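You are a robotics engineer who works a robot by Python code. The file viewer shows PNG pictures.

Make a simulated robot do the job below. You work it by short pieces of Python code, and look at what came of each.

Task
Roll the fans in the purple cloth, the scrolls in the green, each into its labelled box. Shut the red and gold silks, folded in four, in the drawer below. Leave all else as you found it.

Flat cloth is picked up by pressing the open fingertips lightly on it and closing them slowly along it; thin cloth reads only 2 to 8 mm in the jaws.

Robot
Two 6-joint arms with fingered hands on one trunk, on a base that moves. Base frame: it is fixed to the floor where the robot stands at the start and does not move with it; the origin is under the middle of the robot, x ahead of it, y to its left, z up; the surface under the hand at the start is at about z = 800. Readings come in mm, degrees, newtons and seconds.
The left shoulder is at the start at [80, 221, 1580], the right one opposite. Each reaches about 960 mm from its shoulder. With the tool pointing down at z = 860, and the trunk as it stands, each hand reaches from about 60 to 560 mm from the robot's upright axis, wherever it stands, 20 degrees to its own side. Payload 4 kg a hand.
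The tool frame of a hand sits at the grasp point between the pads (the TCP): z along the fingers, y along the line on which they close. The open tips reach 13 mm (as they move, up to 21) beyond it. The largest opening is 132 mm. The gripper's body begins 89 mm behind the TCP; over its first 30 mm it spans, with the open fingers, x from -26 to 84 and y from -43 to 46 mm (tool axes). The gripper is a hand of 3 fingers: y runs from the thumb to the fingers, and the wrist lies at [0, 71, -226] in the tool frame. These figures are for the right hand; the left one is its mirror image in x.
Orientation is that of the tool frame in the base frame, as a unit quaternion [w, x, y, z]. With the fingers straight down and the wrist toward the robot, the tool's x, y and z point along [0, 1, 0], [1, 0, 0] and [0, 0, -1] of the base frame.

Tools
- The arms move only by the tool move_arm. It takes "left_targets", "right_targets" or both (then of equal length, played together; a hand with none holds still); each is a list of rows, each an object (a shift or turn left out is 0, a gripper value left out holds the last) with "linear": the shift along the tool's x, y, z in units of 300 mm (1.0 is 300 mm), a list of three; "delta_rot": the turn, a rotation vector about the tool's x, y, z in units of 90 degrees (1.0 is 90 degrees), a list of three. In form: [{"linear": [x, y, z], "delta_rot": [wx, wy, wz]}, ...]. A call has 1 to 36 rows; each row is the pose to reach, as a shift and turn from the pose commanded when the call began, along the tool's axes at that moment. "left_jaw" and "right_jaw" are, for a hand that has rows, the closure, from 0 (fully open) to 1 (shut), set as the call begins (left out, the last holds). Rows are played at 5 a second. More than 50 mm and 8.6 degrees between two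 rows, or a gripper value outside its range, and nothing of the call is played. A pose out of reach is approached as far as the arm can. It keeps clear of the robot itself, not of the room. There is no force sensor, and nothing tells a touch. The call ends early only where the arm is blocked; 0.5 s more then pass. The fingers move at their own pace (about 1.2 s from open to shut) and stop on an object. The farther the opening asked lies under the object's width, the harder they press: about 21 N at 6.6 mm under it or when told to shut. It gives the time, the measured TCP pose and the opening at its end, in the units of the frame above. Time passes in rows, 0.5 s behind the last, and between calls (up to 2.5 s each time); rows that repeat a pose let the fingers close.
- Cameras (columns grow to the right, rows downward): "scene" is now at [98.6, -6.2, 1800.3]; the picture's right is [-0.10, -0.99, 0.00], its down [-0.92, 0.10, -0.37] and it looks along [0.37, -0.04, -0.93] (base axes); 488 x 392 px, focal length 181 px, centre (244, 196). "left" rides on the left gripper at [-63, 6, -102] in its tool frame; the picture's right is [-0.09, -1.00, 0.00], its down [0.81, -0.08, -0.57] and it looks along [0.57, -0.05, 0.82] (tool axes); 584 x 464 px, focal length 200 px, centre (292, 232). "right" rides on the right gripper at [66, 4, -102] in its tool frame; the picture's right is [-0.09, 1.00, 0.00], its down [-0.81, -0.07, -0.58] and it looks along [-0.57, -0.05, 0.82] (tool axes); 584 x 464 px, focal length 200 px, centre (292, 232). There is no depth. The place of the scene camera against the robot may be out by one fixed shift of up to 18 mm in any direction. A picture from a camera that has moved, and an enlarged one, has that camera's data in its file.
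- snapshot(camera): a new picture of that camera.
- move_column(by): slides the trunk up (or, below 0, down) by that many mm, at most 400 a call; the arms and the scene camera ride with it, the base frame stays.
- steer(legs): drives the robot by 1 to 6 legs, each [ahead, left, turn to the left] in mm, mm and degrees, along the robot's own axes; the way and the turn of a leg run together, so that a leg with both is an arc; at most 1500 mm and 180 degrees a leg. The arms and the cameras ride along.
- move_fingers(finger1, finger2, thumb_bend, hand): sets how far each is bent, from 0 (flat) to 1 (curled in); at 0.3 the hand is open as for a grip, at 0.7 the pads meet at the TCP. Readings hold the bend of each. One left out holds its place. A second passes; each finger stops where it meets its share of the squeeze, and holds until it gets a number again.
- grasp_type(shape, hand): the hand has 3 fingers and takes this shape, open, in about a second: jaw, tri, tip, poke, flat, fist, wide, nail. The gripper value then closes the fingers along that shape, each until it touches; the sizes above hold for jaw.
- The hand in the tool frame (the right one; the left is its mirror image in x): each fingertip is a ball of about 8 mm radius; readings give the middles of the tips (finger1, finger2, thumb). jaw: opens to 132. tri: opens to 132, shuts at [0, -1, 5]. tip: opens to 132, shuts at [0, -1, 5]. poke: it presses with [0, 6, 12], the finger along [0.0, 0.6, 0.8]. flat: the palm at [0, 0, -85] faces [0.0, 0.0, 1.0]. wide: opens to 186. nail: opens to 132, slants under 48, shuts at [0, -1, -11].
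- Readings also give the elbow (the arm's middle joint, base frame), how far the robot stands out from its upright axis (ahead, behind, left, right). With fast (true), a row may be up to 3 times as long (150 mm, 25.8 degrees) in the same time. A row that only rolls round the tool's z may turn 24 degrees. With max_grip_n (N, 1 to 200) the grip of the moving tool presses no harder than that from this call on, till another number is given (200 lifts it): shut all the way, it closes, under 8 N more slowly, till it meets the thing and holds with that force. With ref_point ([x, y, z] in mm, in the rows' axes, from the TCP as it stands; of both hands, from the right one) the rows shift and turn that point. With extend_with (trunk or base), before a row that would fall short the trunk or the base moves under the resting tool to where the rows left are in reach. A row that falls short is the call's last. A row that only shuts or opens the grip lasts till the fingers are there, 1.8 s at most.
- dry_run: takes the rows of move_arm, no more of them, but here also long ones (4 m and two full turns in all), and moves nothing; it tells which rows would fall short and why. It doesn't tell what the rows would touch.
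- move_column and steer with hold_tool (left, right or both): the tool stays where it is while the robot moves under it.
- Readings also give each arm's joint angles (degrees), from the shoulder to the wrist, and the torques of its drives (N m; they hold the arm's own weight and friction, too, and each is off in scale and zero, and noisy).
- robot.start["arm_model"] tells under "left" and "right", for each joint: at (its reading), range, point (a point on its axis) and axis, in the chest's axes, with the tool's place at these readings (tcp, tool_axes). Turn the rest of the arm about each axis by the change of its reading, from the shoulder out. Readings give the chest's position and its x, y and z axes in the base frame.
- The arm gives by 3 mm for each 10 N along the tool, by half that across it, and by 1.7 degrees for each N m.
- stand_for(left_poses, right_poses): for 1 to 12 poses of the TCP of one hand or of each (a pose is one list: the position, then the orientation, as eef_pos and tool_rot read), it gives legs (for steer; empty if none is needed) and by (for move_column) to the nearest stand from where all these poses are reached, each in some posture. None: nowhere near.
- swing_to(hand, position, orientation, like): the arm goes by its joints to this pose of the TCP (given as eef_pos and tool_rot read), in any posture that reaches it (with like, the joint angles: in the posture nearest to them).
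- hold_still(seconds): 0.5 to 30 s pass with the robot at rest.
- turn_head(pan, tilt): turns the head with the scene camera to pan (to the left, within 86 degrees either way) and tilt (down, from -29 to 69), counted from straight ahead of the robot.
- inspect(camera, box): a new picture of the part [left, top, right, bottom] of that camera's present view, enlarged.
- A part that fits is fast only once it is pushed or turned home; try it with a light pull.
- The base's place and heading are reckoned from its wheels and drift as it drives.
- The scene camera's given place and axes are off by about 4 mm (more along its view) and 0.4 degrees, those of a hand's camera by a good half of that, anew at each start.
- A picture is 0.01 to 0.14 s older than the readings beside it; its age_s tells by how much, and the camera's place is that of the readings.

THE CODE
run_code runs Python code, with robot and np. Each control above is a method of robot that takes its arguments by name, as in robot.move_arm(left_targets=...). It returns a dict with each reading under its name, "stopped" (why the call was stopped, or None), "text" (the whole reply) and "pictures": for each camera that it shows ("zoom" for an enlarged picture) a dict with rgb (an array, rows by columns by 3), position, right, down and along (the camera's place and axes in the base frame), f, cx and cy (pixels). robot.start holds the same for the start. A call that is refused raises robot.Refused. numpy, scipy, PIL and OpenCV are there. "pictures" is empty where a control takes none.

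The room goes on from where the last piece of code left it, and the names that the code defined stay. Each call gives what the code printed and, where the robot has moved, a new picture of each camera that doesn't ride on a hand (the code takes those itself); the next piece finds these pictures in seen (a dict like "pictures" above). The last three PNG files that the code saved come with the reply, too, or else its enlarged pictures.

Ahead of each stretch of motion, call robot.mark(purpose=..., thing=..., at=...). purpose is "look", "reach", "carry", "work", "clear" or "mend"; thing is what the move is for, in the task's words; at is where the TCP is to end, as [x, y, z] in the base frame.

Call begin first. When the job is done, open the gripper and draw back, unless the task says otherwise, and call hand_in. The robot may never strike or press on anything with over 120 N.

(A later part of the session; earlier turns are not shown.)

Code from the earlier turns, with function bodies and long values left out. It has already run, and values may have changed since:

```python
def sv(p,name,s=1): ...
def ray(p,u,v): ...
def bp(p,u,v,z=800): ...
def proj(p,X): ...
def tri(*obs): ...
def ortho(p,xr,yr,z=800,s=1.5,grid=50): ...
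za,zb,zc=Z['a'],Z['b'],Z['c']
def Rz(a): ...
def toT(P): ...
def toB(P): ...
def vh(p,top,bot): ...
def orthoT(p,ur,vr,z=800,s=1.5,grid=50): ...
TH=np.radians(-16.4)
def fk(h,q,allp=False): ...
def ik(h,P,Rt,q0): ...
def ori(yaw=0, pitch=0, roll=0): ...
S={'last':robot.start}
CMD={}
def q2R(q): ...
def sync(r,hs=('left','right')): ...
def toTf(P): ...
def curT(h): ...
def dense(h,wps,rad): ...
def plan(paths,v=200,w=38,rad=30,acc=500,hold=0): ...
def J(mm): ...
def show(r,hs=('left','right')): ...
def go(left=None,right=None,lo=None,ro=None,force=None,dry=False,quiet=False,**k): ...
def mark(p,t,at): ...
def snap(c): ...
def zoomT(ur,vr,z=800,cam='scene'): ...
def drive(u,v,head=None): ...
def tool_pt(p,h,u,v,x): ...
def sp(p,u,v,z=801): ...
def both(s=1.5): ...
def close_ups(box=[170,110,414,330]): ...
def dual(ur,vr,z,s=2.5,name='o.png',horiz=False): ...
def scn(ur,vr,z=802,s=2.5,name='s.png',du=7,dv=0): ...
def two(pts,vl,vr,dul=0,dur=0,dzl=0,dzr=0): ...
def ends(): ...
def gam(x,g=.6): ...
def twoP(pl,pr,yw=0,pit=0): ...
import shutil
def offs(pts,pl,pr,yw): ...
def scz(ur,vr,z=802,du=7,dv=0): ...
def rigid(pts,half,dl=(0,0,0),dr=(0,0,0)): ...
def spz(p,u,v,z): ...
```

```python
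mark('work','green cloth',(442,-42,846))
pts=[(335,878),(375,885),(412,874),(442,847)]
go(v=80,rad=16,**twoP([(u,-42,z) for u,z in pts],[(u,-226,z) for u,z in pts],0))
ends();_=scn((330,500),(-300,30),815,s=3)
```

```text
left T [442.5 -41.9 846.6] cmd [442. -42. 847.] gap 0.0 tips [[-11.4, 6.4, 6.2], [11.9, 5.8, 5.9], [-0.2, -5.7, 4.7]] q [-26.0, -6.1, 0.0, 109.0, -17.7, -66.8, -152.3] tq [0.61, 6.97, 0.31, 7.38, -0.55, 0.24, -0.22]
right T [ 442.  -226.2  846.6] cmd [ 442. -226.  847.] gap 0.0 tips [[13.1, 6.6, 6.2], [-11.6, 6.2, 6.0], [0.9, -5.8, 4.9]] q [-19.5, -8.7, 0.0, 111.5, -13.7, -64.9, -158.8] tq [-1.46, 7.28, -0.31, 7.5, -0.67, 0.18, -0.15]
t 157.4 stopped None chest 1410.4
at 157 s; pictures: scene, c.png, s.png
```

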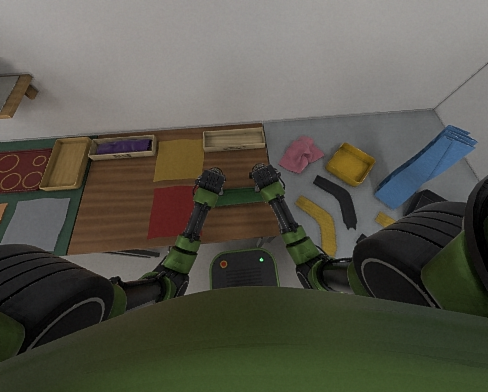

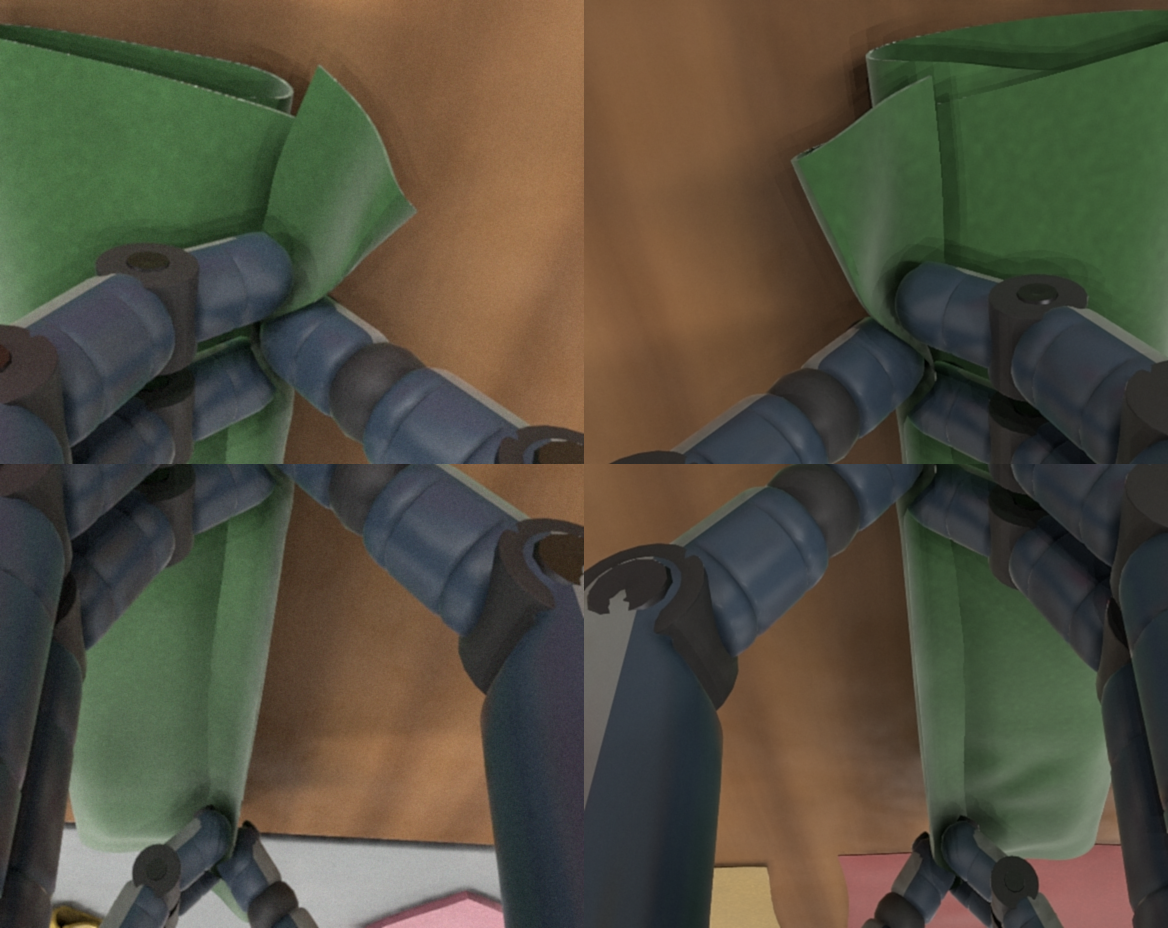

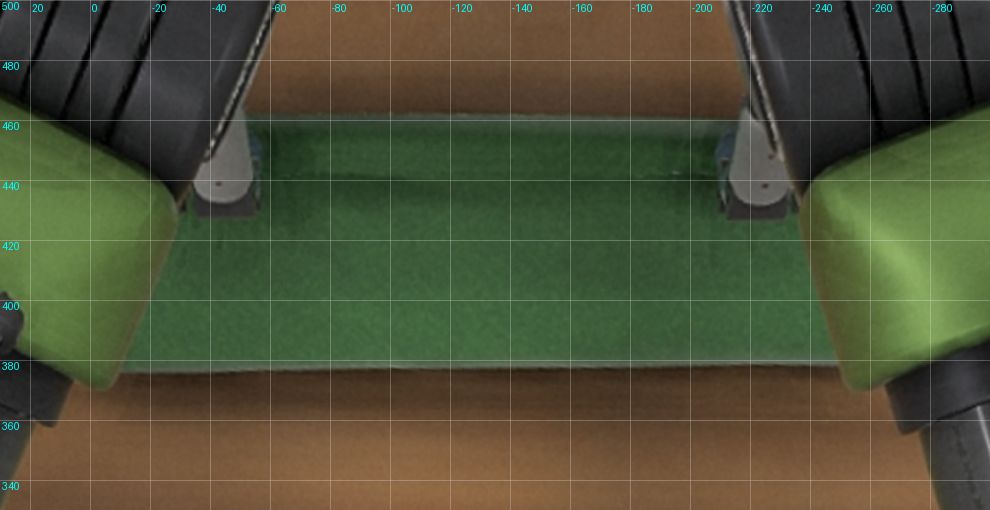

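```python
mark('clear','green cloth',(484,-42,850))
pts=[(448,847),(463,840),(473,825),(481,825),(485,850)]
go(v=40,rad=6,lo=22,ro=22,force=200,**twoP([(u,-42,z) for u,z in pts],[(u,-226,z) for u,z in pts],0))
both();_=scn((330,500),(-300,30),815,s=3)
```

```text
left T [485.6 -41.8 849.4] cmd [485. -42. 850.] gap 24.5 tips [[-11.9, 19.0, 4.5], [11.9, 19.1, 4.2], [-0.2, -20.2, 4.2]] q [-23.2, -0.2, 0.0, 103.2, -16.0, -66.2, -155.2] tq [0.32, 9.68, 0.15, 7.32, -0.04, 0.3, -0.1]
right T [ 484.9 -226.4  849.9] cmd [ 485. -226.  850.] gap 21.9 tips [[11.6, 20.1, 5.4], [-11.7, 18.7, 5.3], [0.2, -19.6, 3.7]] q [-17.2, -2.5, 0.0, 105.8, -12.2, -64.9, -161.3] tq [-1.59, 8.88, -0.32, 7.17, -0.23, 0.41, -0.04]
t 160.1 stopped None chest 1410.4
at 160 s; pictures: scene, l.png, r.png, s.png
```

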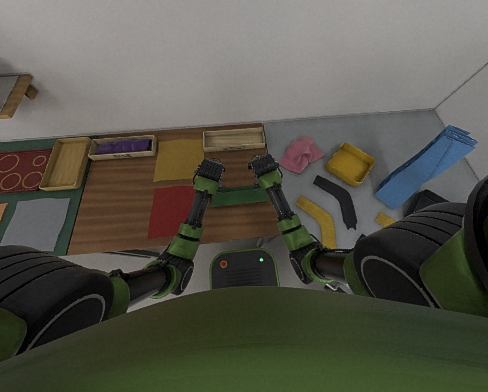

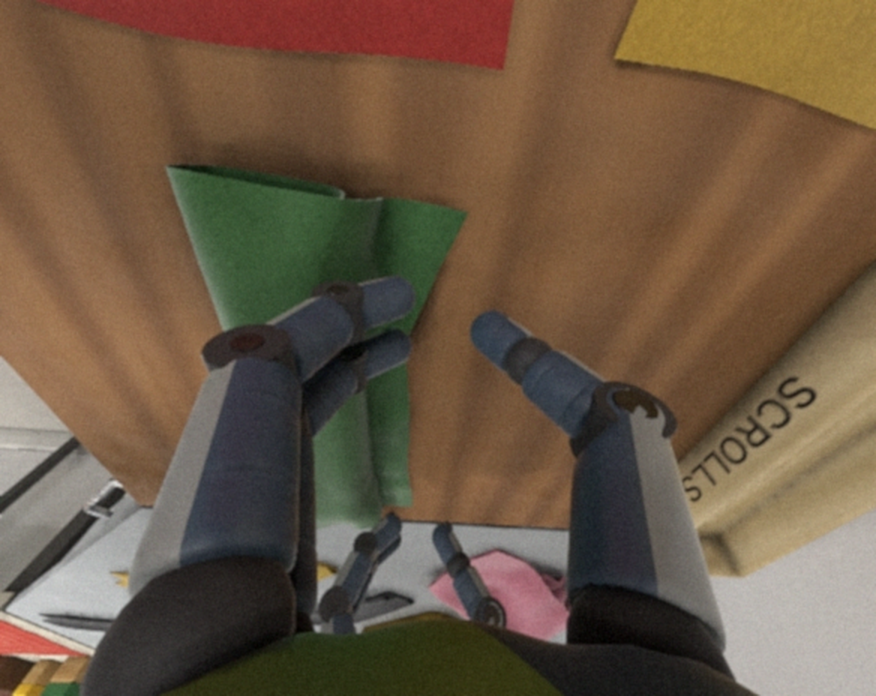

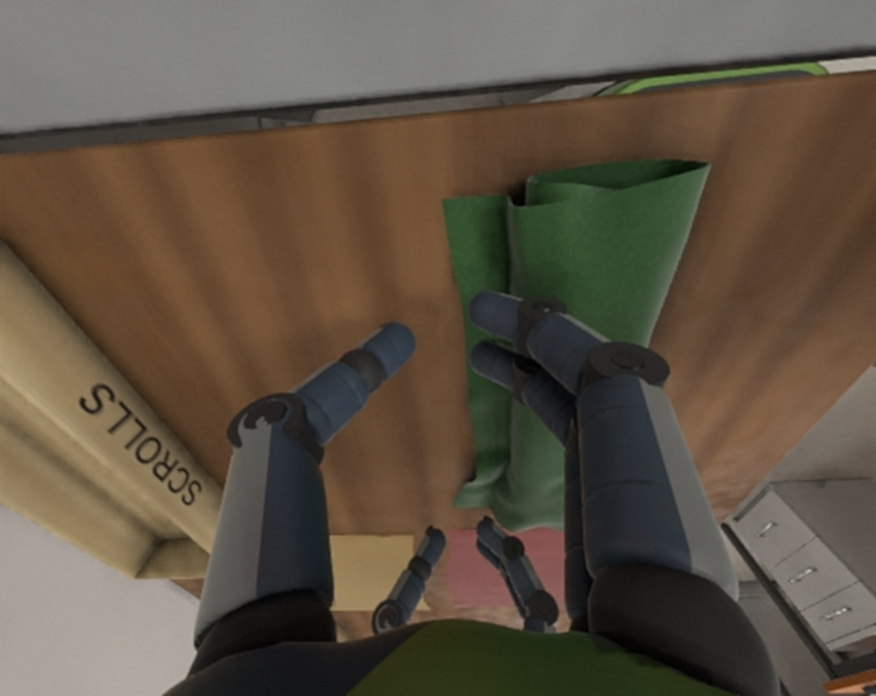

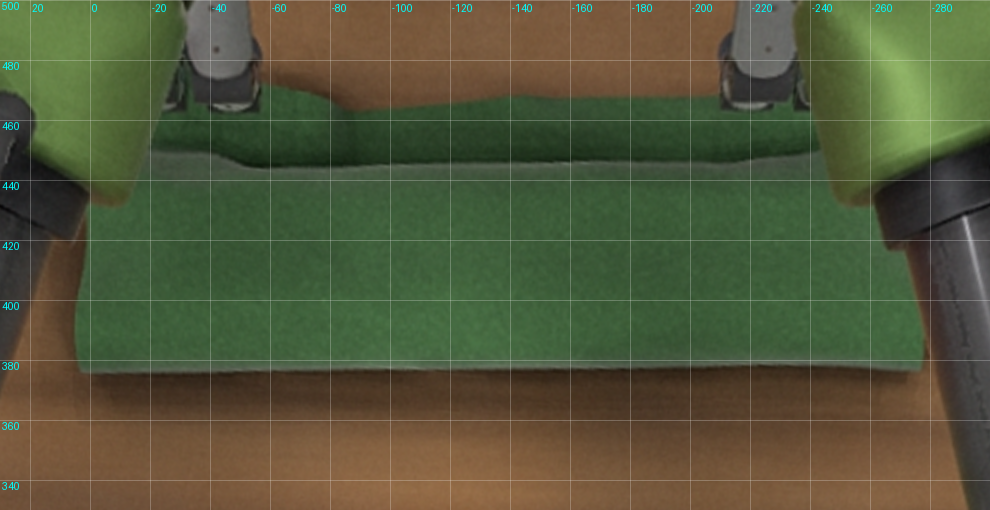

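```python
mark('reach','scrolls',(411,-71,816))
go(v=120,rad=15,lo=86,ro=86,**twoP([(465,-55,865),(418,-69,865),(411,-71,852)],[(465,-215,865),(418,-203,865),(411.5,-201,852)],0.4))
dual((340,500),(-300,30),816,s=3)
```

```text
left T [411.4 -70.6 851.6] cmd [411. -71. 852.] gap 84.7 tips [[-12.4, 51.1, 5.0], [12.5, 51.1, 5.1], [0.4, -52.1, 3.9]] q [-33.0, -7.9, 0.0, 111.6, -22.0, -70.1, -145.2] tq [0.39, 6.44, 0.36, 7.04, -0.15, 0.3, -0.08]
right T [ 411.8 -200.9  851.8] cmd [ 411.5 -201.   852. ] gap 86.5 tips [[11.3, 50.4, 5.8], [-11.6, 50.6, 5.1], [0.4, -52.6, 4.1]] q [-25.8, -11.4, 0.0, 114.8, -17.4, -67.1, -153.1] tq [-1.84, 5.68, -0.51, 7.09, -0.3, 0.44, -0.02]
t 162.0 stopped None chest 1410.4
at 162 s; pictures: scene, o.png
```

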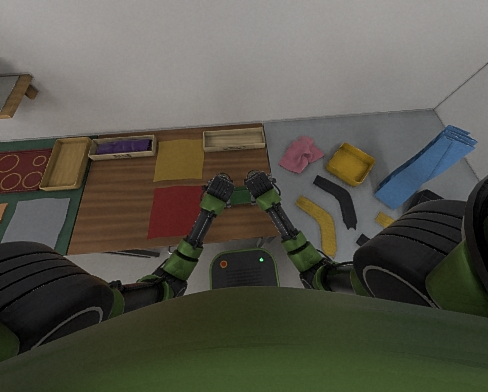

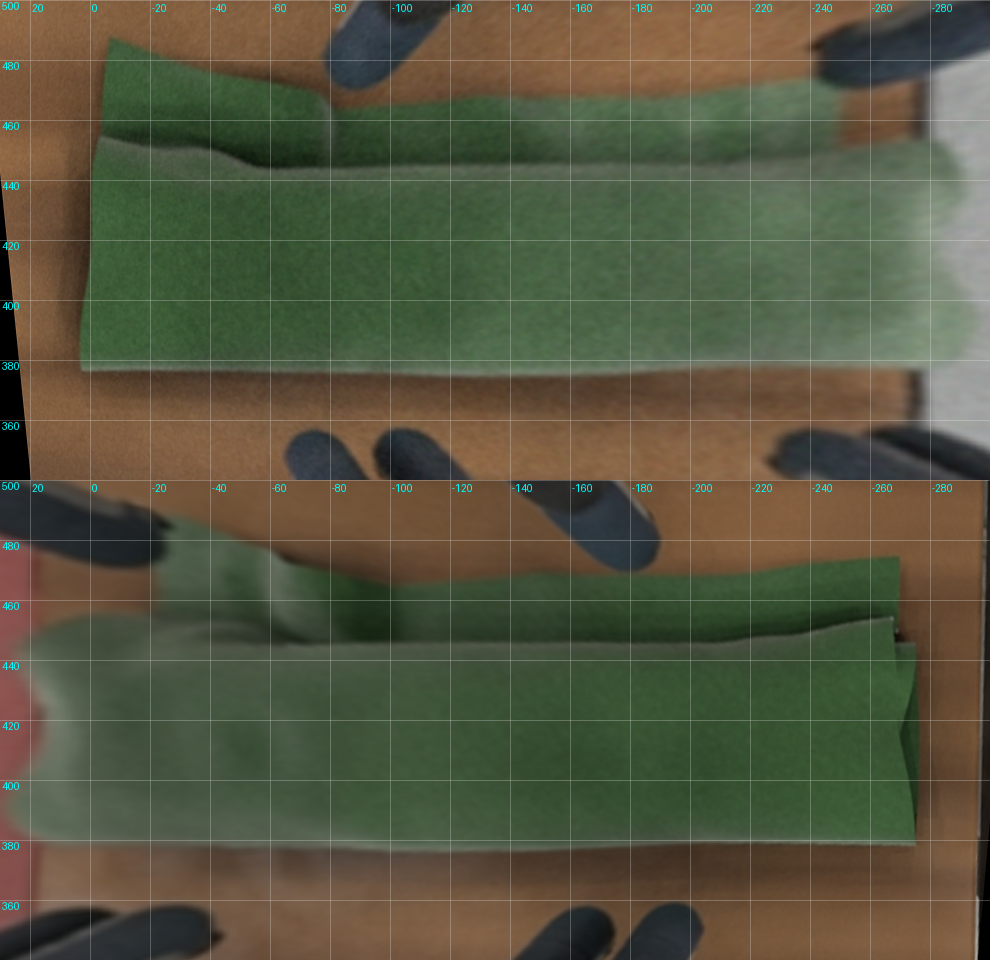

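```python
go(v=70,quiet=True,**twoP([(411,-71,816.5)],[(411.5,-201,816.3)],0.4))
go(lo=47,ro=47,force=7,hold=1,**twoP([(411,-71,816.5)],[(411.5,-201,816.3)],0.4))
both()
```

```text
left T [411.3 -70.7 815.9] cmd [411.  -71.  816.5] gap 54.1 tips [[-11.6, 35.3, 5.3], [11.3, 35.6, 4.9], [-0.2, -35.0, 4.5]] q [-33.0, -8.3, 0.0, 106.0, -23.0, -64.5, -142.7] tq [0.07, 6.13, 0.2, 7.16, -0.3, 0.34, -0.05]
right T [ 411.3 -201.   816.4] cmd [ 411.5 -201.   816.3] gap 54.2 tips [[12.1, 35.7, 4.7], [-12.5, 35.0, 4.4], [0.5, -35.8, 3.7]] q [-25.8, -11.8, 0.0, 109.3, -18.2, -61.5, -151.1] tq [-1.12, 6.31, -0.55, 7.41, -0.22, 0.4, -0.08]
t 164.6 stopped None chest 1410.4
at 165 s; pictures: scene, l.png, r.png
```

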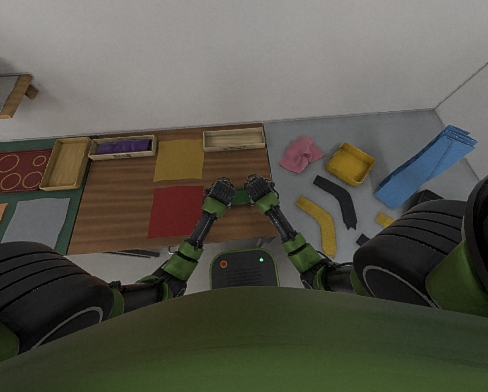

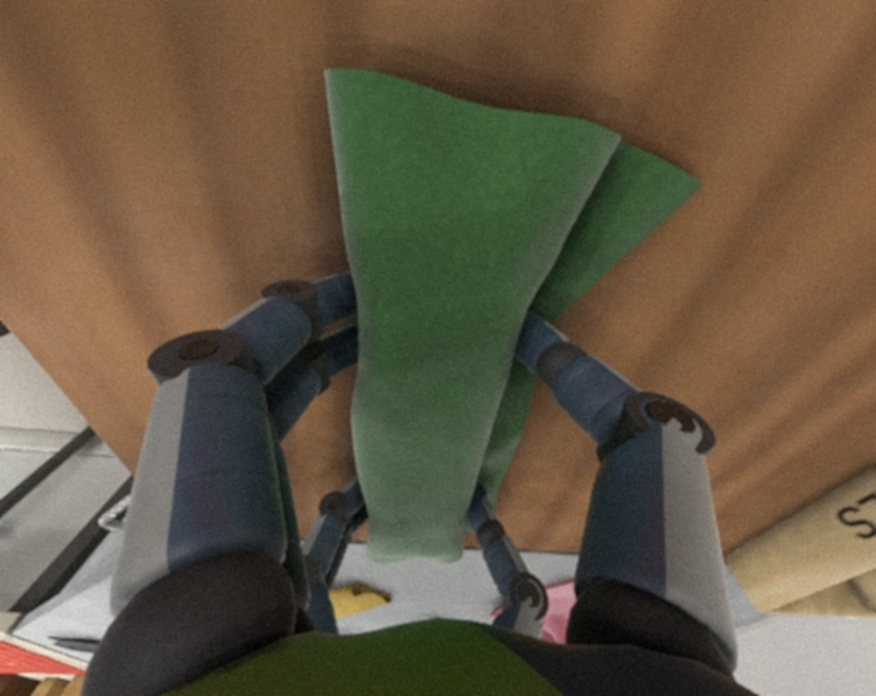

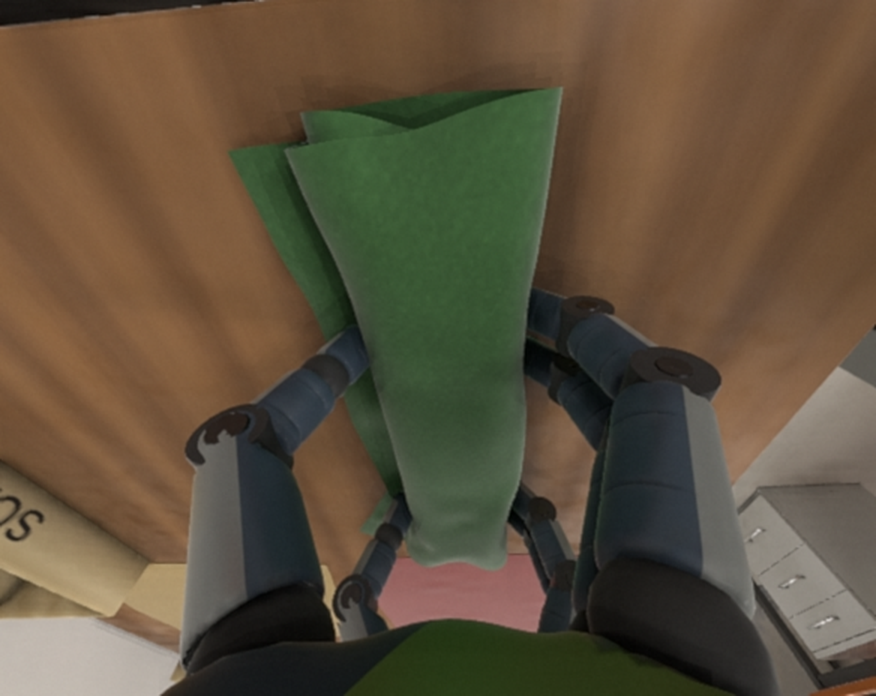

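```python
mark('carry','scrolls',(753,-69,846))
half=65
go(v=110,rad=20,acc=300,**rigid([(413,-136,850,0.4,0),(480,-135.5,868,0,0),(635,-134,870,-.6,1)],half))
both();dual((670,840),(-320,60),841,s=3)
```

```text
left T [636.1 -69.  869.1] cmd [635.7 -69.  870. ] gap 53.0 tips [[-12.3, 35.8, 5.2], [12.1, 34.8, 5.4], [0.1, -34.6, 4.0]] q [-19.6, 22.8, 0.0, 76.1, -14.3, -60.3, -158.1] tq [0.16, 18.26, 0.36, 7.34, -0.07, 0.56, -0.03]
right T [ 634.3 -199.5  869.5] cmd [ 634.3 -199.   870. ] gap 52.7 tips [[12.0, 34.3, 5.1], [-11.5, 34.0, 3.9], [0.1, -35.4, 4.1]] q [-15.4, 20.5, 0.0, 79.7, -11.8, -60.8, -162.1] tq [-1.49, 17.57, -0.44, 7.14, -0.26, 0.51, 0.0]
t 168.4 stopped None chest 1410.4
at 169 s; pictures: scene, l.png, r.png, o.png
```

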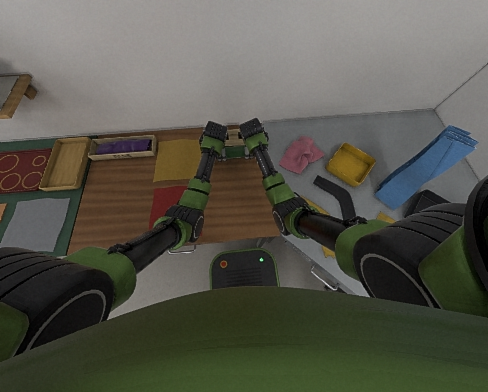

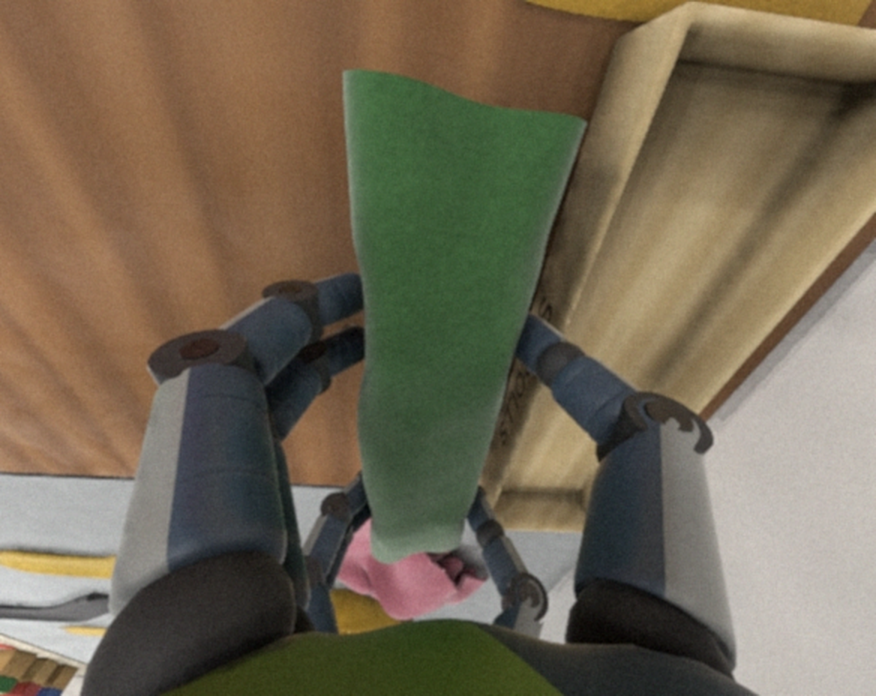

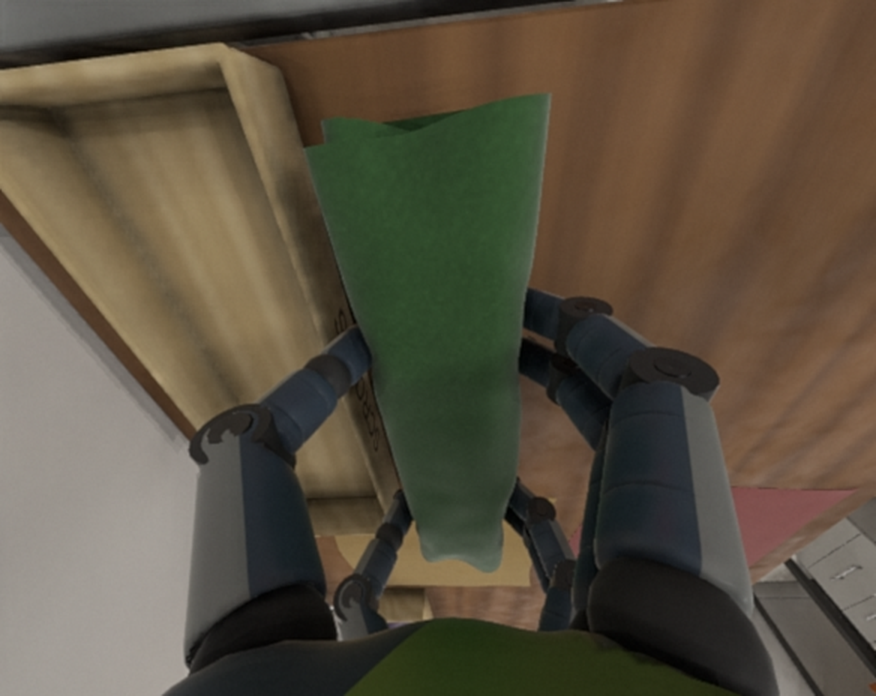

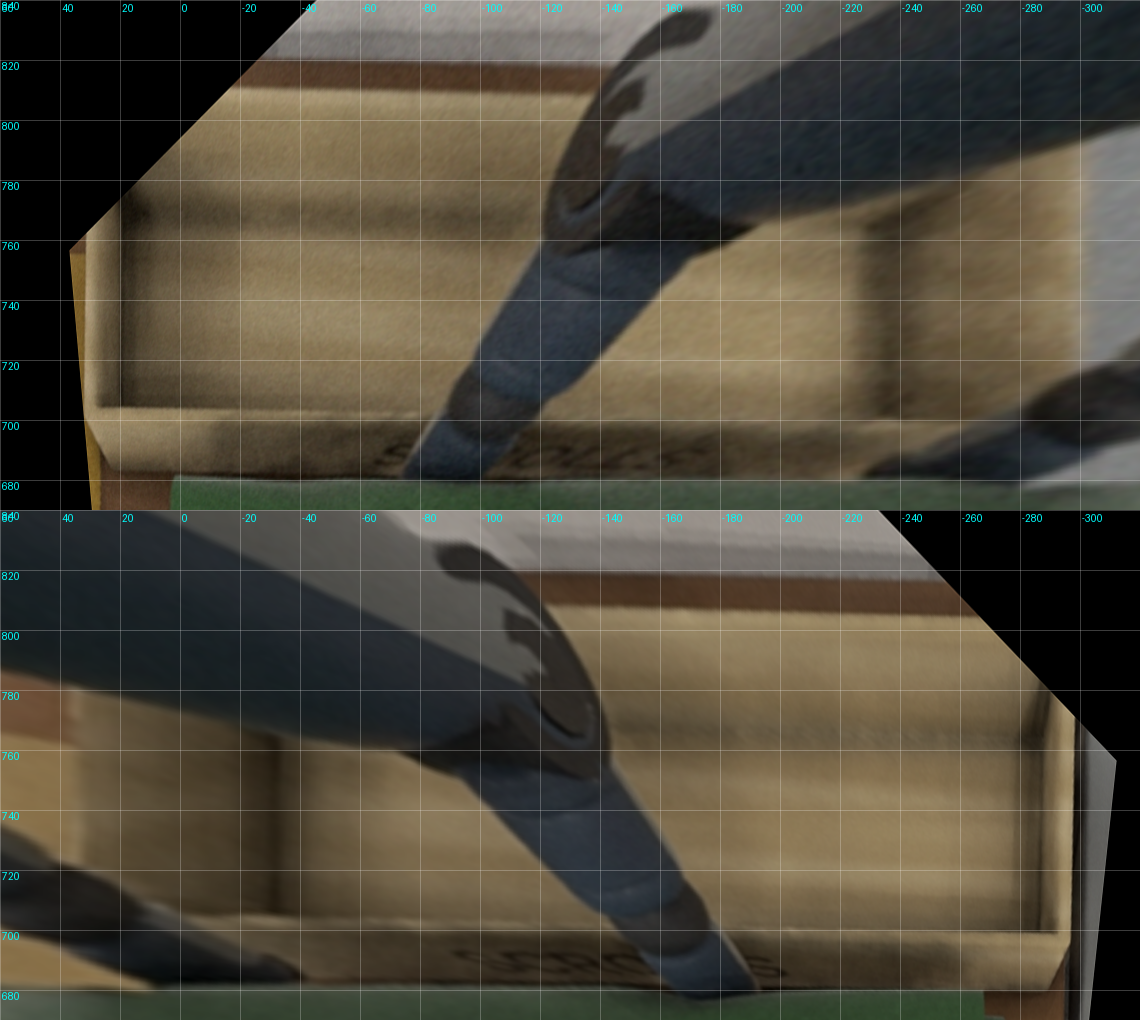

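```python
pl=rigid([(695,-133,866,-1.1,2),(746,-133,865,-1.1,4),(751.5,-133,857,-1.1,4),(751.5,-133,845.5,-1.1,4)],half)
r=go(dry=True,v=70,**pl)
if 'fall short' not in r['text']:
    go(v=70,rad=8,**pl);dual((670,840),(-320,60),841,s=3)
```

```text
11 rows every row is in reach
left fingertips at the last pose, as now bent (base frame): [[674.0, -256.0, 838.0], [666.0, -279.0, 838.0], [736.0, -288.0, 844.0]]
right fingertips at the last pose, as now bent (base frame): [[628.0, -403.0, 838.0], [636.0, -380.0, 838.0], [698.0, -412.0, 844.0]]
left T [754.5 -67.8 844.3] cmd [752.7 -68.  845.5] gap 53.0 tips [[-12.3, 35.8, 5.2], [12.1, 34.8, 5.4], [0.1, -34.6, 4.0]] q [-16.1, 46.6, 0.0, 30.5, -18.1, -35.2, -154.0] tq [-1.27, 23.61, 0.13, 7.2, 0.33, 0.6, 0.08]
right T [ 751.  -198.2  845.1] cmd [ 750.3 -198.   845.5] gap 52.7 tips [[12.0, 34.3, 5.1], [-11.5, 34.0, 3.9], [0.1, -35.4, 4.1]] q [-13.0, 42.0, 0.0, 39.3, -15.4, -39.1, -157.8] tq [-2.85, 23.0, -0.35, 6.95, 0.09, 0.54, 0.09]
t 172.1 stopped None chest 1410.4
at 172 s; pictures: scene, o.png
```

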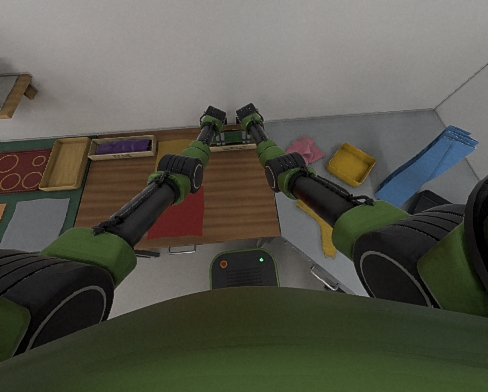

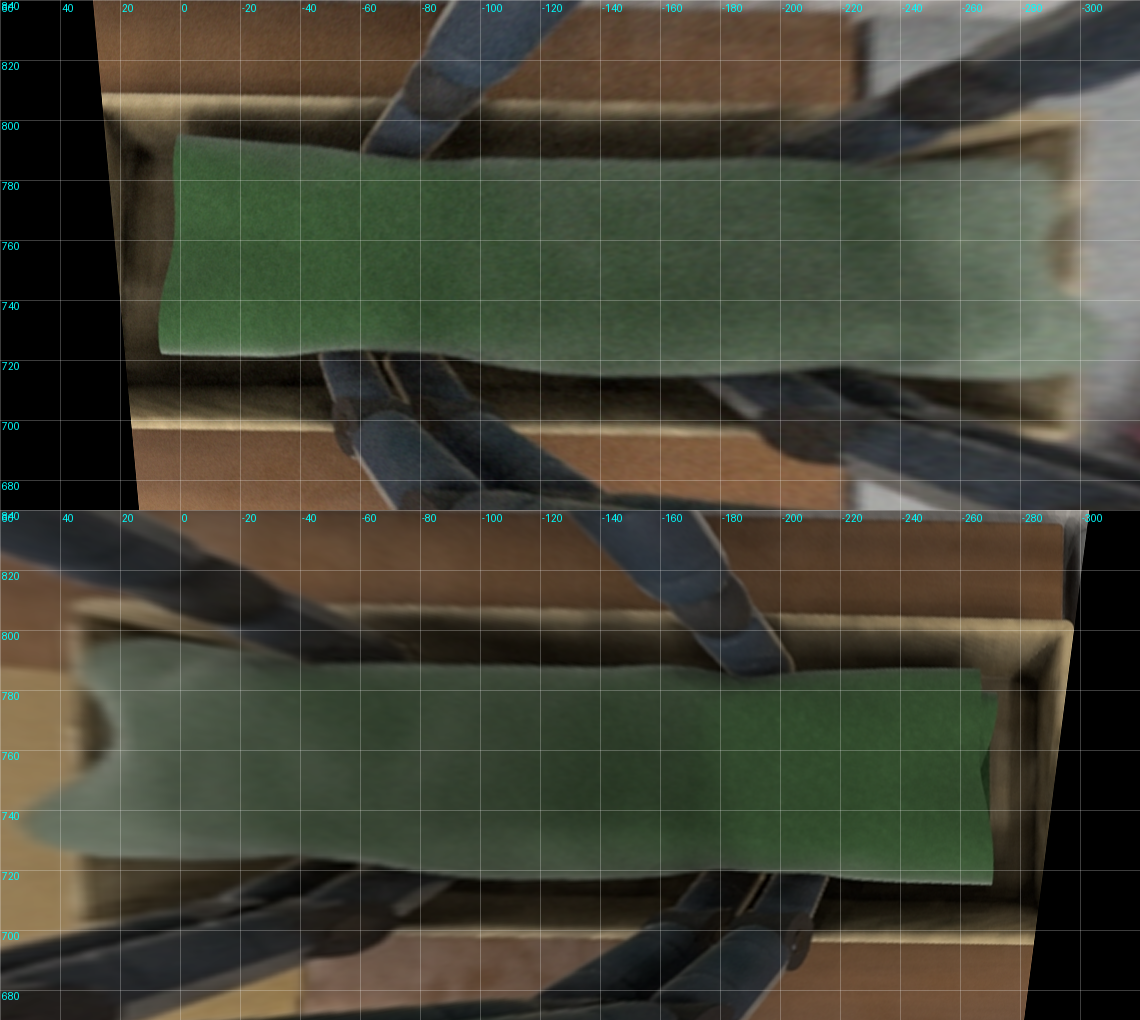

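```python
mark('clear','scrolls',(748,-68,882))
go(lo=64,ro=64,force=200,quiet=True,**rigid([(751,-133,845.5,-1.1,4)],half))
go(v=60,**rigid([(748,-133,884,-1.1,4)],half))
both();dual((670,840),(-320,60),825,s=3)
```

```text
left T [750.2 -67.8 884.1] cmd [749.2 -68.  884. ] gap 64.4 tips [[-11.6, 39.5, 4.9], [12.4, 39.4, 5.2], [1.1, -41.7, 4.0]] q [-16.2, 41.9, 0.0, 46.1, -14.6, -45.6, -158.5] tq [0.69, 21.82, 0.18, 7.41, 0.01, 0.34, -0.09]
right T [ 747.3 -198.   884.3] cmd [ 746.8 -198.   884. ] gap 63.9 tips [[12.5, 39.7, 4.8], [-11.6, 40.8, 5.2], [-0.5, -41.5, 3.6]] q [-13.0, 39.1, 0.0, 51.2, -13.1, -47.9, -161.0] tq [-1.92, 21.46, -0.48, 7.59, -0.19, 0.35, -0.05]
t 175.6 stopped None chest 1410.4
at 176 s; pictures: scene, l.png, r.png, o.png
```

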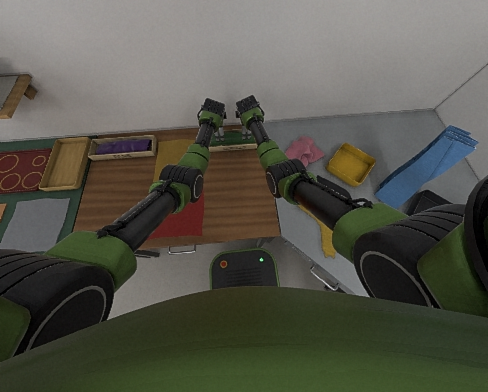

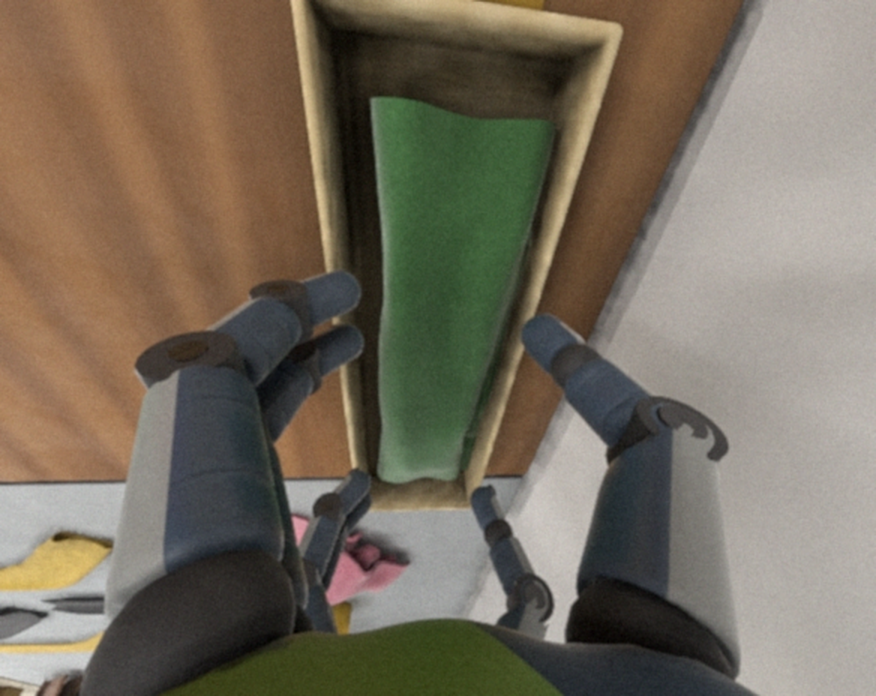

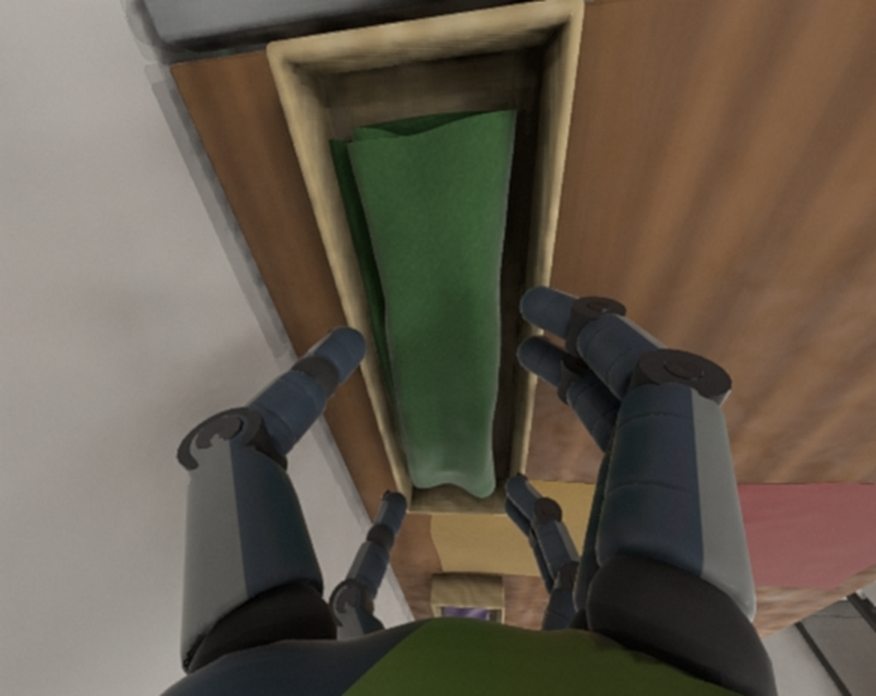

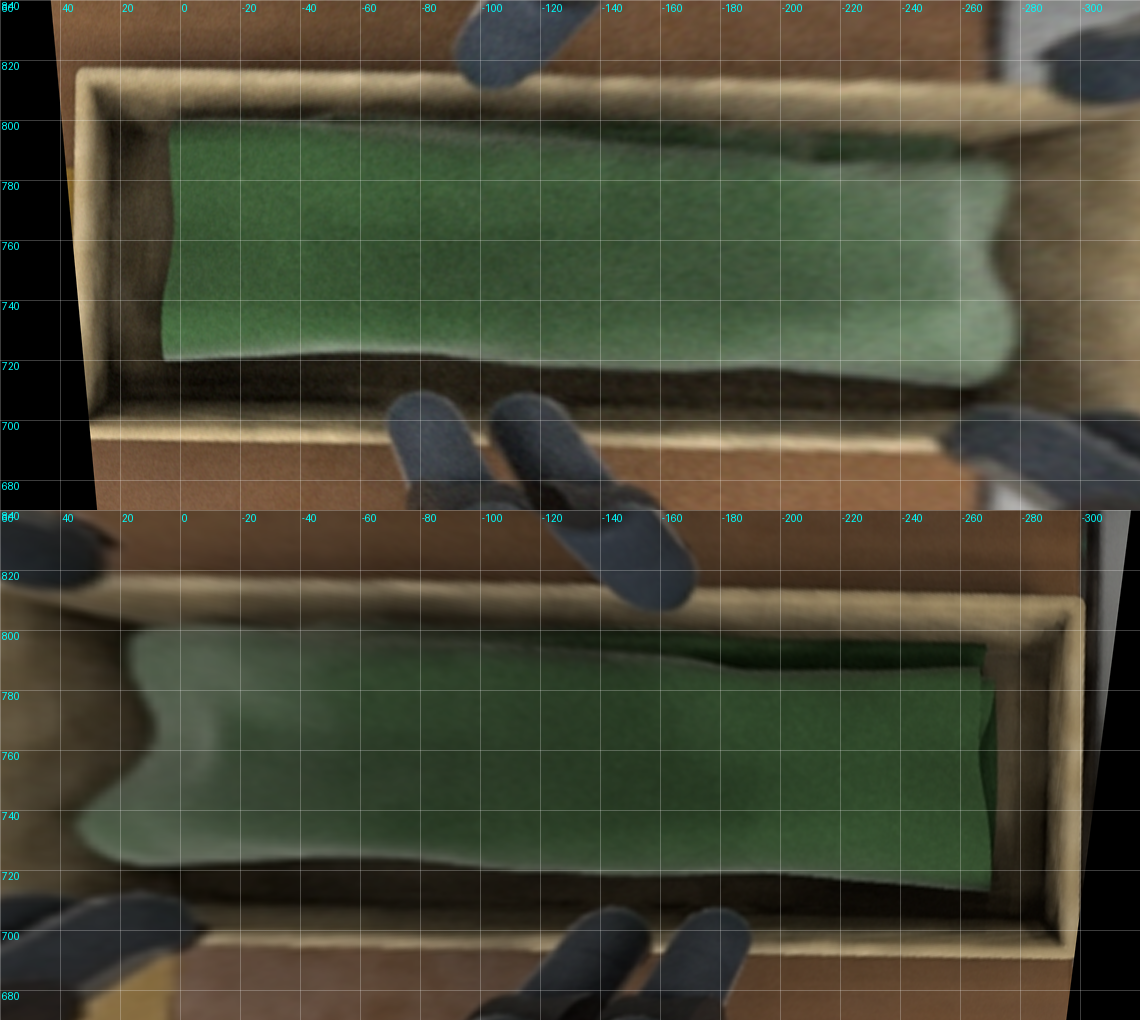

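```python
Hz=scz((150,240),(60,290),720,du=0);sv(gam(Hz['rgb']),'s.png',2)
print(Hz['rgb'].shape)
def ikT(h,P,R,q0,base,cz):
    return ik(h,np.array(P,float)-[base[0]+1,base[1],cz],R,q0)
for cz in (1410,1370):
  for ub in (60,80):
    print(cz,ub)
    for h,yw,q0 in(('left',90,[-10,10,0,70,40,-80,95]),('right',-90,[-10,10,0,70,40,-80,95])):
        print(' ',h,[ (u,z,)+(lambda a:(a[1],a[0][[1,3,4,5,6]].tolist()))(ikT(h,(u,170,z),ori(yw),q0,(ub,165),cz)) for u,z in ((285,815),(285,935),(465,935),(575,815),(755,815))])
```

```text
(392, 488, 3)
1410 60
  left [(285, 815, 0.0, [-27.0, 120.0, 30.0, -66.0, 129.0]), (285, 935, 0.0, [-24.0, 139.0, 28.0, -85.0, 139.0]), (465, 935, 0.0, [-0.0, 118.0, 36.0, -97.0, 125.0]), (575, 815, 0.0, [12.0, 82.0, 38.0, -82.0, 107.0]), (755, 815, 11.5, [54.0, 12.0, 45.0, -62.0, 83.0])]
  right [(285, 815, 0.0, [-26.0, 120.0, 29.0, -65.0, 131.0]), (285, 935, 0.0, [-23.0, 138.0, 26.0, -84.0, 141.0]), (465, 935, 0.0, [1.0, 117.0, 36.0, -96.0, 126.0]), (575, 815, 0.0, [13.0, 81.0, 38.0, -81.0, 108.0]), (755, 815, 13.3, [54.0, 12.0, 45.0, -62.0, 84.0])]
1410 80
  left [(285, 815, 0.0, [-29.0, 122.0, 28.0, -63.0, 132.0]), (285, 935, 0.0, [-27.0, 140.0, 25.0, -82.0, 142.0]), (465, 935, 0.0, [-3.0, 121.0, 36.0, -97.0, 126.0]), (575, 815, 0.0, [9.0, 86.0, 38.0, -82.0, 108.0]), (755, 815, 0.0, [48.0, 23.0, 43.0, -67.0, 87.0])]
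  right [(285, 815, 0.0, [-28.0, 121.0, 27.0, -63.0, 135.0]), (285, 935, 0.0, [-25.0, 140.0, 24.0, -82.0, 144.0]), (465, 935, 0.0, [-2.0, 120.0, 35.0, -96.0, 128.0]), (575, 815, 0.0, [10.0, 85.0, 38.0, -81.0, 109.0]), (755, 815, 0.0, [51.0, 18.0, 44.0, -64.0, 86.0])]
1370 60
  left [(285, 815, 0.0, [-27.0, 127.0, 29.0, -72.0, 132.0]), (285, 935, 0.0, [-21.0, 144.0, 27.0, -92.0, 143.0]), (465, 935, 0.0, [3.0, 122.0, 37.0, -103.0, 130.0]), (575, 815, 0.0, [12.0, 88.0, 38.0, -87.0, 111.0]), (755, 815, 0.0, [50.0, 26.0, 41.0, -71.0, 91.0])]
  right [(285, 815, 0.0, [-26.0, 126.0, 28.0, -71.0, 134.0]), (285, 935, 0.0, [-20.0, 143.0, 26.0, -92.0, 145.0]), (465, 935, 0.0, [3.0, 121.0, 36.0, -102.0, 130.0]), (575, 815, 0.0, [13.0, 88.0, 37.0, -86.0, 112.0]), (755, 815, 0.0, [51.0, 23.0, 42.0, -69.0, 91.0])]
1370 80
  left [(285, 815, 0.0, [-29.0, 128.0, 27.0, -69.0, 136.0]), (285, 935, 0.0, [-24.0, 146.0, 25.0, -90.0, 146.0]), (465, 935, 0.0, [-0.0, 125.0, 37.0, -102.0, 131.0]), (575, 815, 0.0, [9.0, 92.0, 38.0, -87.0, 112.0]), (755, 815, 0.0, [42.0, 41.0, 40.0, -76.0, 96.0])]
  right [(285, 815, 0.0, [-28.0, 128.0, 26.0, -69.0, 138.0]), (285, 935, 0.0, [-22.0, 145.0, 24.0, -90.0, 148.0]), (465, 935, 0.0, [1.0, 124.0, 36.0, -102.0, 132.0]), (575, 815, 0.0, [10.0, 92.0, 37.0, -86.0, 113.0]), (755, 815, 0.0, [43.0, 40.0, 40.0, -75.0, 96.0])]
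at 176 s; pictures: s.png
```

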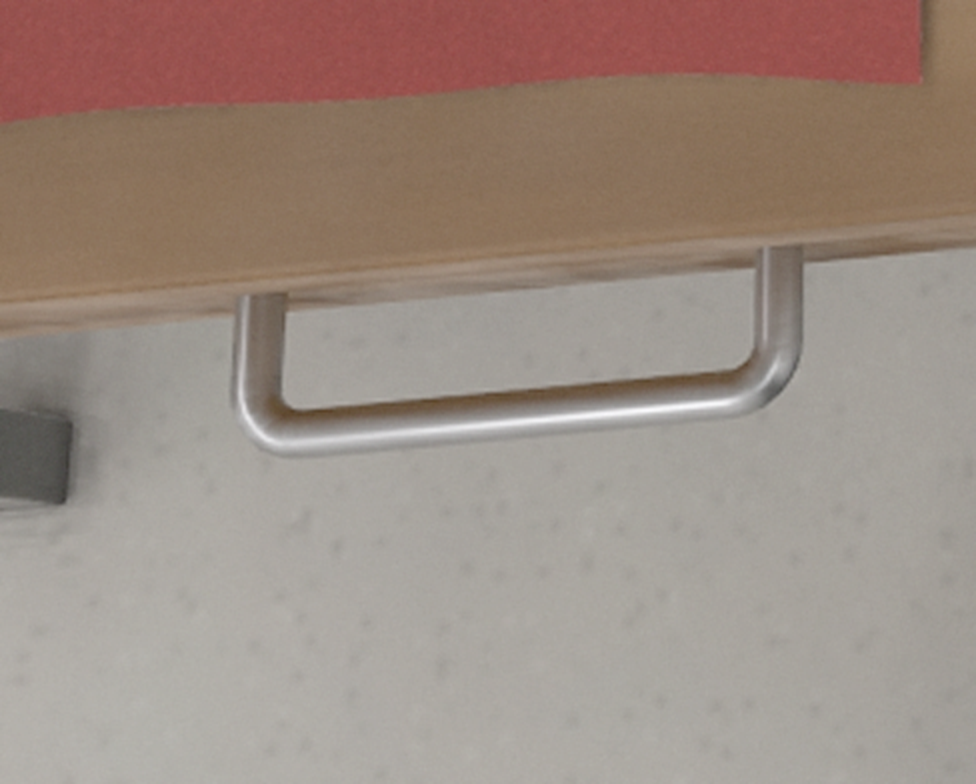

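```python
for n,a,b in [('L corner',(268,425),(312,533)),('R corner',(770,382),(507,568))]:
    X,e=tri((Hz,a[0]/2,a[1]/2),(zc,b[0]/2,b[1]/2));print(n,toT(X),e)
print('red NR',[toT(tri((Hz,920/2,82/2),(zc,619/2,479/2))[0])])
def turn(h,P0,P1,y0,y1,pmax,n=9,p0=0,p1=0):
    out=[]
    for t in np.linspace(0,1,n+1)[1:]:
        yw=y0+(y1-y0)*t;a=min(abs(yw),180)
        pit=pmax*max(0,np.cos(np.radians(min(a*0.62,90))))**2 if t<1 else p1
        out.append((np.array(P0)+(np.array(P1)-np.array(P0))*t,ori(yw,pit)))
    return out
for h,P1,y0,y1 in(('left',(560,110,905),-181,90),('right',(560,-330,905),179,-90)):
    q=S['last'][h+'_joint angles']
    for P,R_ in turn(h,curT(h)[0],P1,y0,y1,30):
        q,e=ikT(h,P,R_,q,(-17,-112),1410);print(h,P.round(),q,e)
```

```text
L corner [190.2 227.  726.5] [0.6, 0.6]
R corner [191.2 110.8 711.2] [2.4, 2.4]
red NR [array([240.5,  51.6, 812.4])]
left [728. -48. 886.] [ -18.   47.    0.   38.  -33.  -59. -123.] 0.0
left [707. -28. 889.] [-18.  46.   0.  39. -41. -77. -95.] 0.0
left [686.  -9. 891.] [-18.  41.   0.  48. -41. -94. -71.] 0.0
left [665.  11. 893.] [ -16.   34.    0.   61.  -33. -106.  -45.] 0.0
left [644.  31. 896.] [ -12.   27.    0.   74.  -18. -113.  -19.] 0.0
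left [623.  51. 898.] [  -7.   22.    0.   83.    1. -115.    7.] 0.1
left [602.  70. 900.] [  -0.   19.    0.   88.   21. -114.   33.] 0.0
left [581.  90. 903.] [   5.   17.    0.   90.   36. -110.   61.] 0.0
left [560. 110. 905.] [   8.   20.    0.   86.   42. -108.   94.] 0.0
right [ 726. -213.  886.] [ -15.   43.    0.   44.  -31.  -61. -126.] 0.0
right [ 705. -227.  889.] [-16.  43.   0.  45. -40. -78. -98.] 0.0
right [ 685. -242.  891.] [-15.  39.   0.  52. -41. -94. -72.] 0.0
right [ 664. -257.  893.] [ -14.   33.    0.   64.  -33. -106.  -47.] 0.0
right [ 643. -271.  896.] [ -10.   26.    0.   75.  -18. -113.  -20.] 0.0
right [ 622. -286.  898.] [  -5.   21.    0.   84.    1. -115.    6.] 0.8
right [ 602. -301.  900.] [   0.   18.    0.   88.   21. -114.   33.] 0.0
right [ 581. -315.  903.] [   5.   17.    0.   90.   36. -110.   61.] 0.0
right [ 560. -330.  905.] [   8.   20.    0.   86.   42. -107.   95.] 0.0
at 176 s; pictures: none, as the robot has not moved
```

```python
pl=dict(left=turn('left',curT('left')[0],(520,110,905),-181,90,36),right=turn('right',curT('right')[0],(520,-330,905),179,-90,36))
r=go(dry=True,w=42,**pl)
```

```text
Traceback (most recent call last):
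  File "code65", line 3, in <module>
    r=go(dry=True,w=42,**pl)
  File "code7", line 44, in go
    r=robot.dry_run(**a);print(len(next(iter(rows.values()))),'rows',r['text']);return r
Refused: the rows must be a list of 1 to 36 entries
at 176 s; pictures: none, as the robot has not moved
```

```python
def go(left=None,right=None,lo=None,ro=None,force=None,dry=False,quiet=False,extra=None,**k):
    paths={h:p for h,p in(('left',left),('right',right)) if p is not None}
    rows,poses=plan(paths,**k);a={h+'_targets':x for h,x in rows.items()}
    if dry:
        r=robot.dry_run(**a);print(len(next(iter(rows.values()))),'rows',r['text']);return r
    if lo is not None:a['left_jaw']=J(lo)
    if ro is not None:a['right_jaw']=J(ro)
    if force is not None:a['max_grip_n']=force
    if extra:a.update(extra)
    r=robot.move_arm(**a);S['last']=r
    for h in paths:
        p,Rm=poses[h][-1];CMD[h]=(toB(p),Rz(TH)@Rm)
    if r['stopped']: print(r['text']);sync(r,paths.keys());raise RuntimeError('stopped')
    if not quiet: show(r,paths.keys())
    return r
r=go(dry=True,w=56,**pl)
```

```text
28 rows left hand would fall short: row 6, 18, 19, 20, 21, 22, 23, 24, 25, 26, 27, 28 (row 6: the arm would meet the other arm; short by 4.0 mm and 3.0 degrees; another posture of the arm reaches the last pose; with extend_with the robot looks for a place from which the rows are in reach)
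right hand would fall short: row 6, 19, 20, 21, 22, 23, 24, 25, 26, 27, 28 (row 6: the arm would meet the other arm; short by 4.0 mm and 4.0 degrees; another posture of the arm reaches the last pose; with extend_with the robot looks for a place from which the rows are in reach)
left fingertips at the last pose, as now bent (base frame): [[553.0, -6.0, 900.0], [530.0, 1.0, 900.0], [518.0, -81.0, 901.0]]
right fingertips at the last pose, as now bent (base frame): [[406.0, -505.0, 900.0], [383.0, -499.0, 900.0], [417.0, -424.0, 901.0]]
at 176 s; pictures: scene
```

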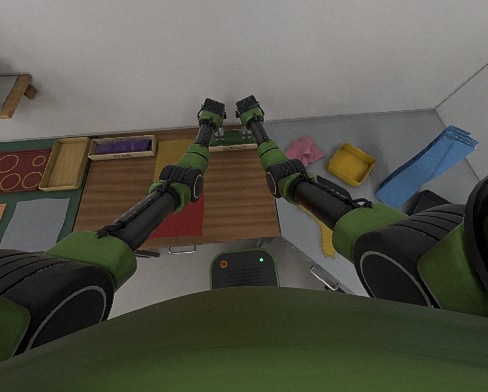

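```python
def turn2(h,P0,sg):
    tab=[(.25,725,-150,2),(.62,700,-120,8),(.9,690,-90,14),(1,685,-60,22),(1,680,-30,28),(1,670,0,30),(1,650,30,26),(1,615,60,14),(1,560,90,0)]
    v1=-112+sg*222
    return [((u,P0[1]+(v1-P0[1])*f,895),ori(sg*yw,p)) for f,u,yw,p in tab]
pl=dict(left=turn2('left',curT('left')[0],1),right=turn2('right',curT('right')[0],-1))
r=go(dry=True,w=56,**pl)
if 'fall short' not in r['text']:
    mark('reach','red silk',(290,170,860))
    go(w=56,lo=36,ro=36,extra=dict(fast=True),**pl)
```

```text
27 rows left hand would fall short: row 18, 19, 20, 21, 22, 23, 24, 25, 26, 27 (row 18: joint 6 at its end (1 is at the shoulder); short by 4.0 mm and 180.0 degrees; another posture of the arm reaches the last pose; with extend_with the robot looks for a place from which the rows are in reach)
right hand would fall short: row 18, 19, 20, 21, 22, 23, 24, 25, 26, 27 (row 18: joint 6 at its end (1 is at the shoulder); short by 4.0 mm and 180.0 degrees; another posture of the arm reaches the last pose; with extend_with the robot looks for a place from which the rows are in reach)
left fingertips at the last pose, as now bent (base frame): [[591.0, -17.0, 890.0], [568.0, -11.0, 890.0], [557.0, -93.0, 891.0]]
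right fingertips at the last pose, as now bent (base frame): [[443.0, -520.0, 890.0], [420.0, -514.0, 890.0], [455.0, -439.0, 891.0]]
at 176 s; pictures: scene
```

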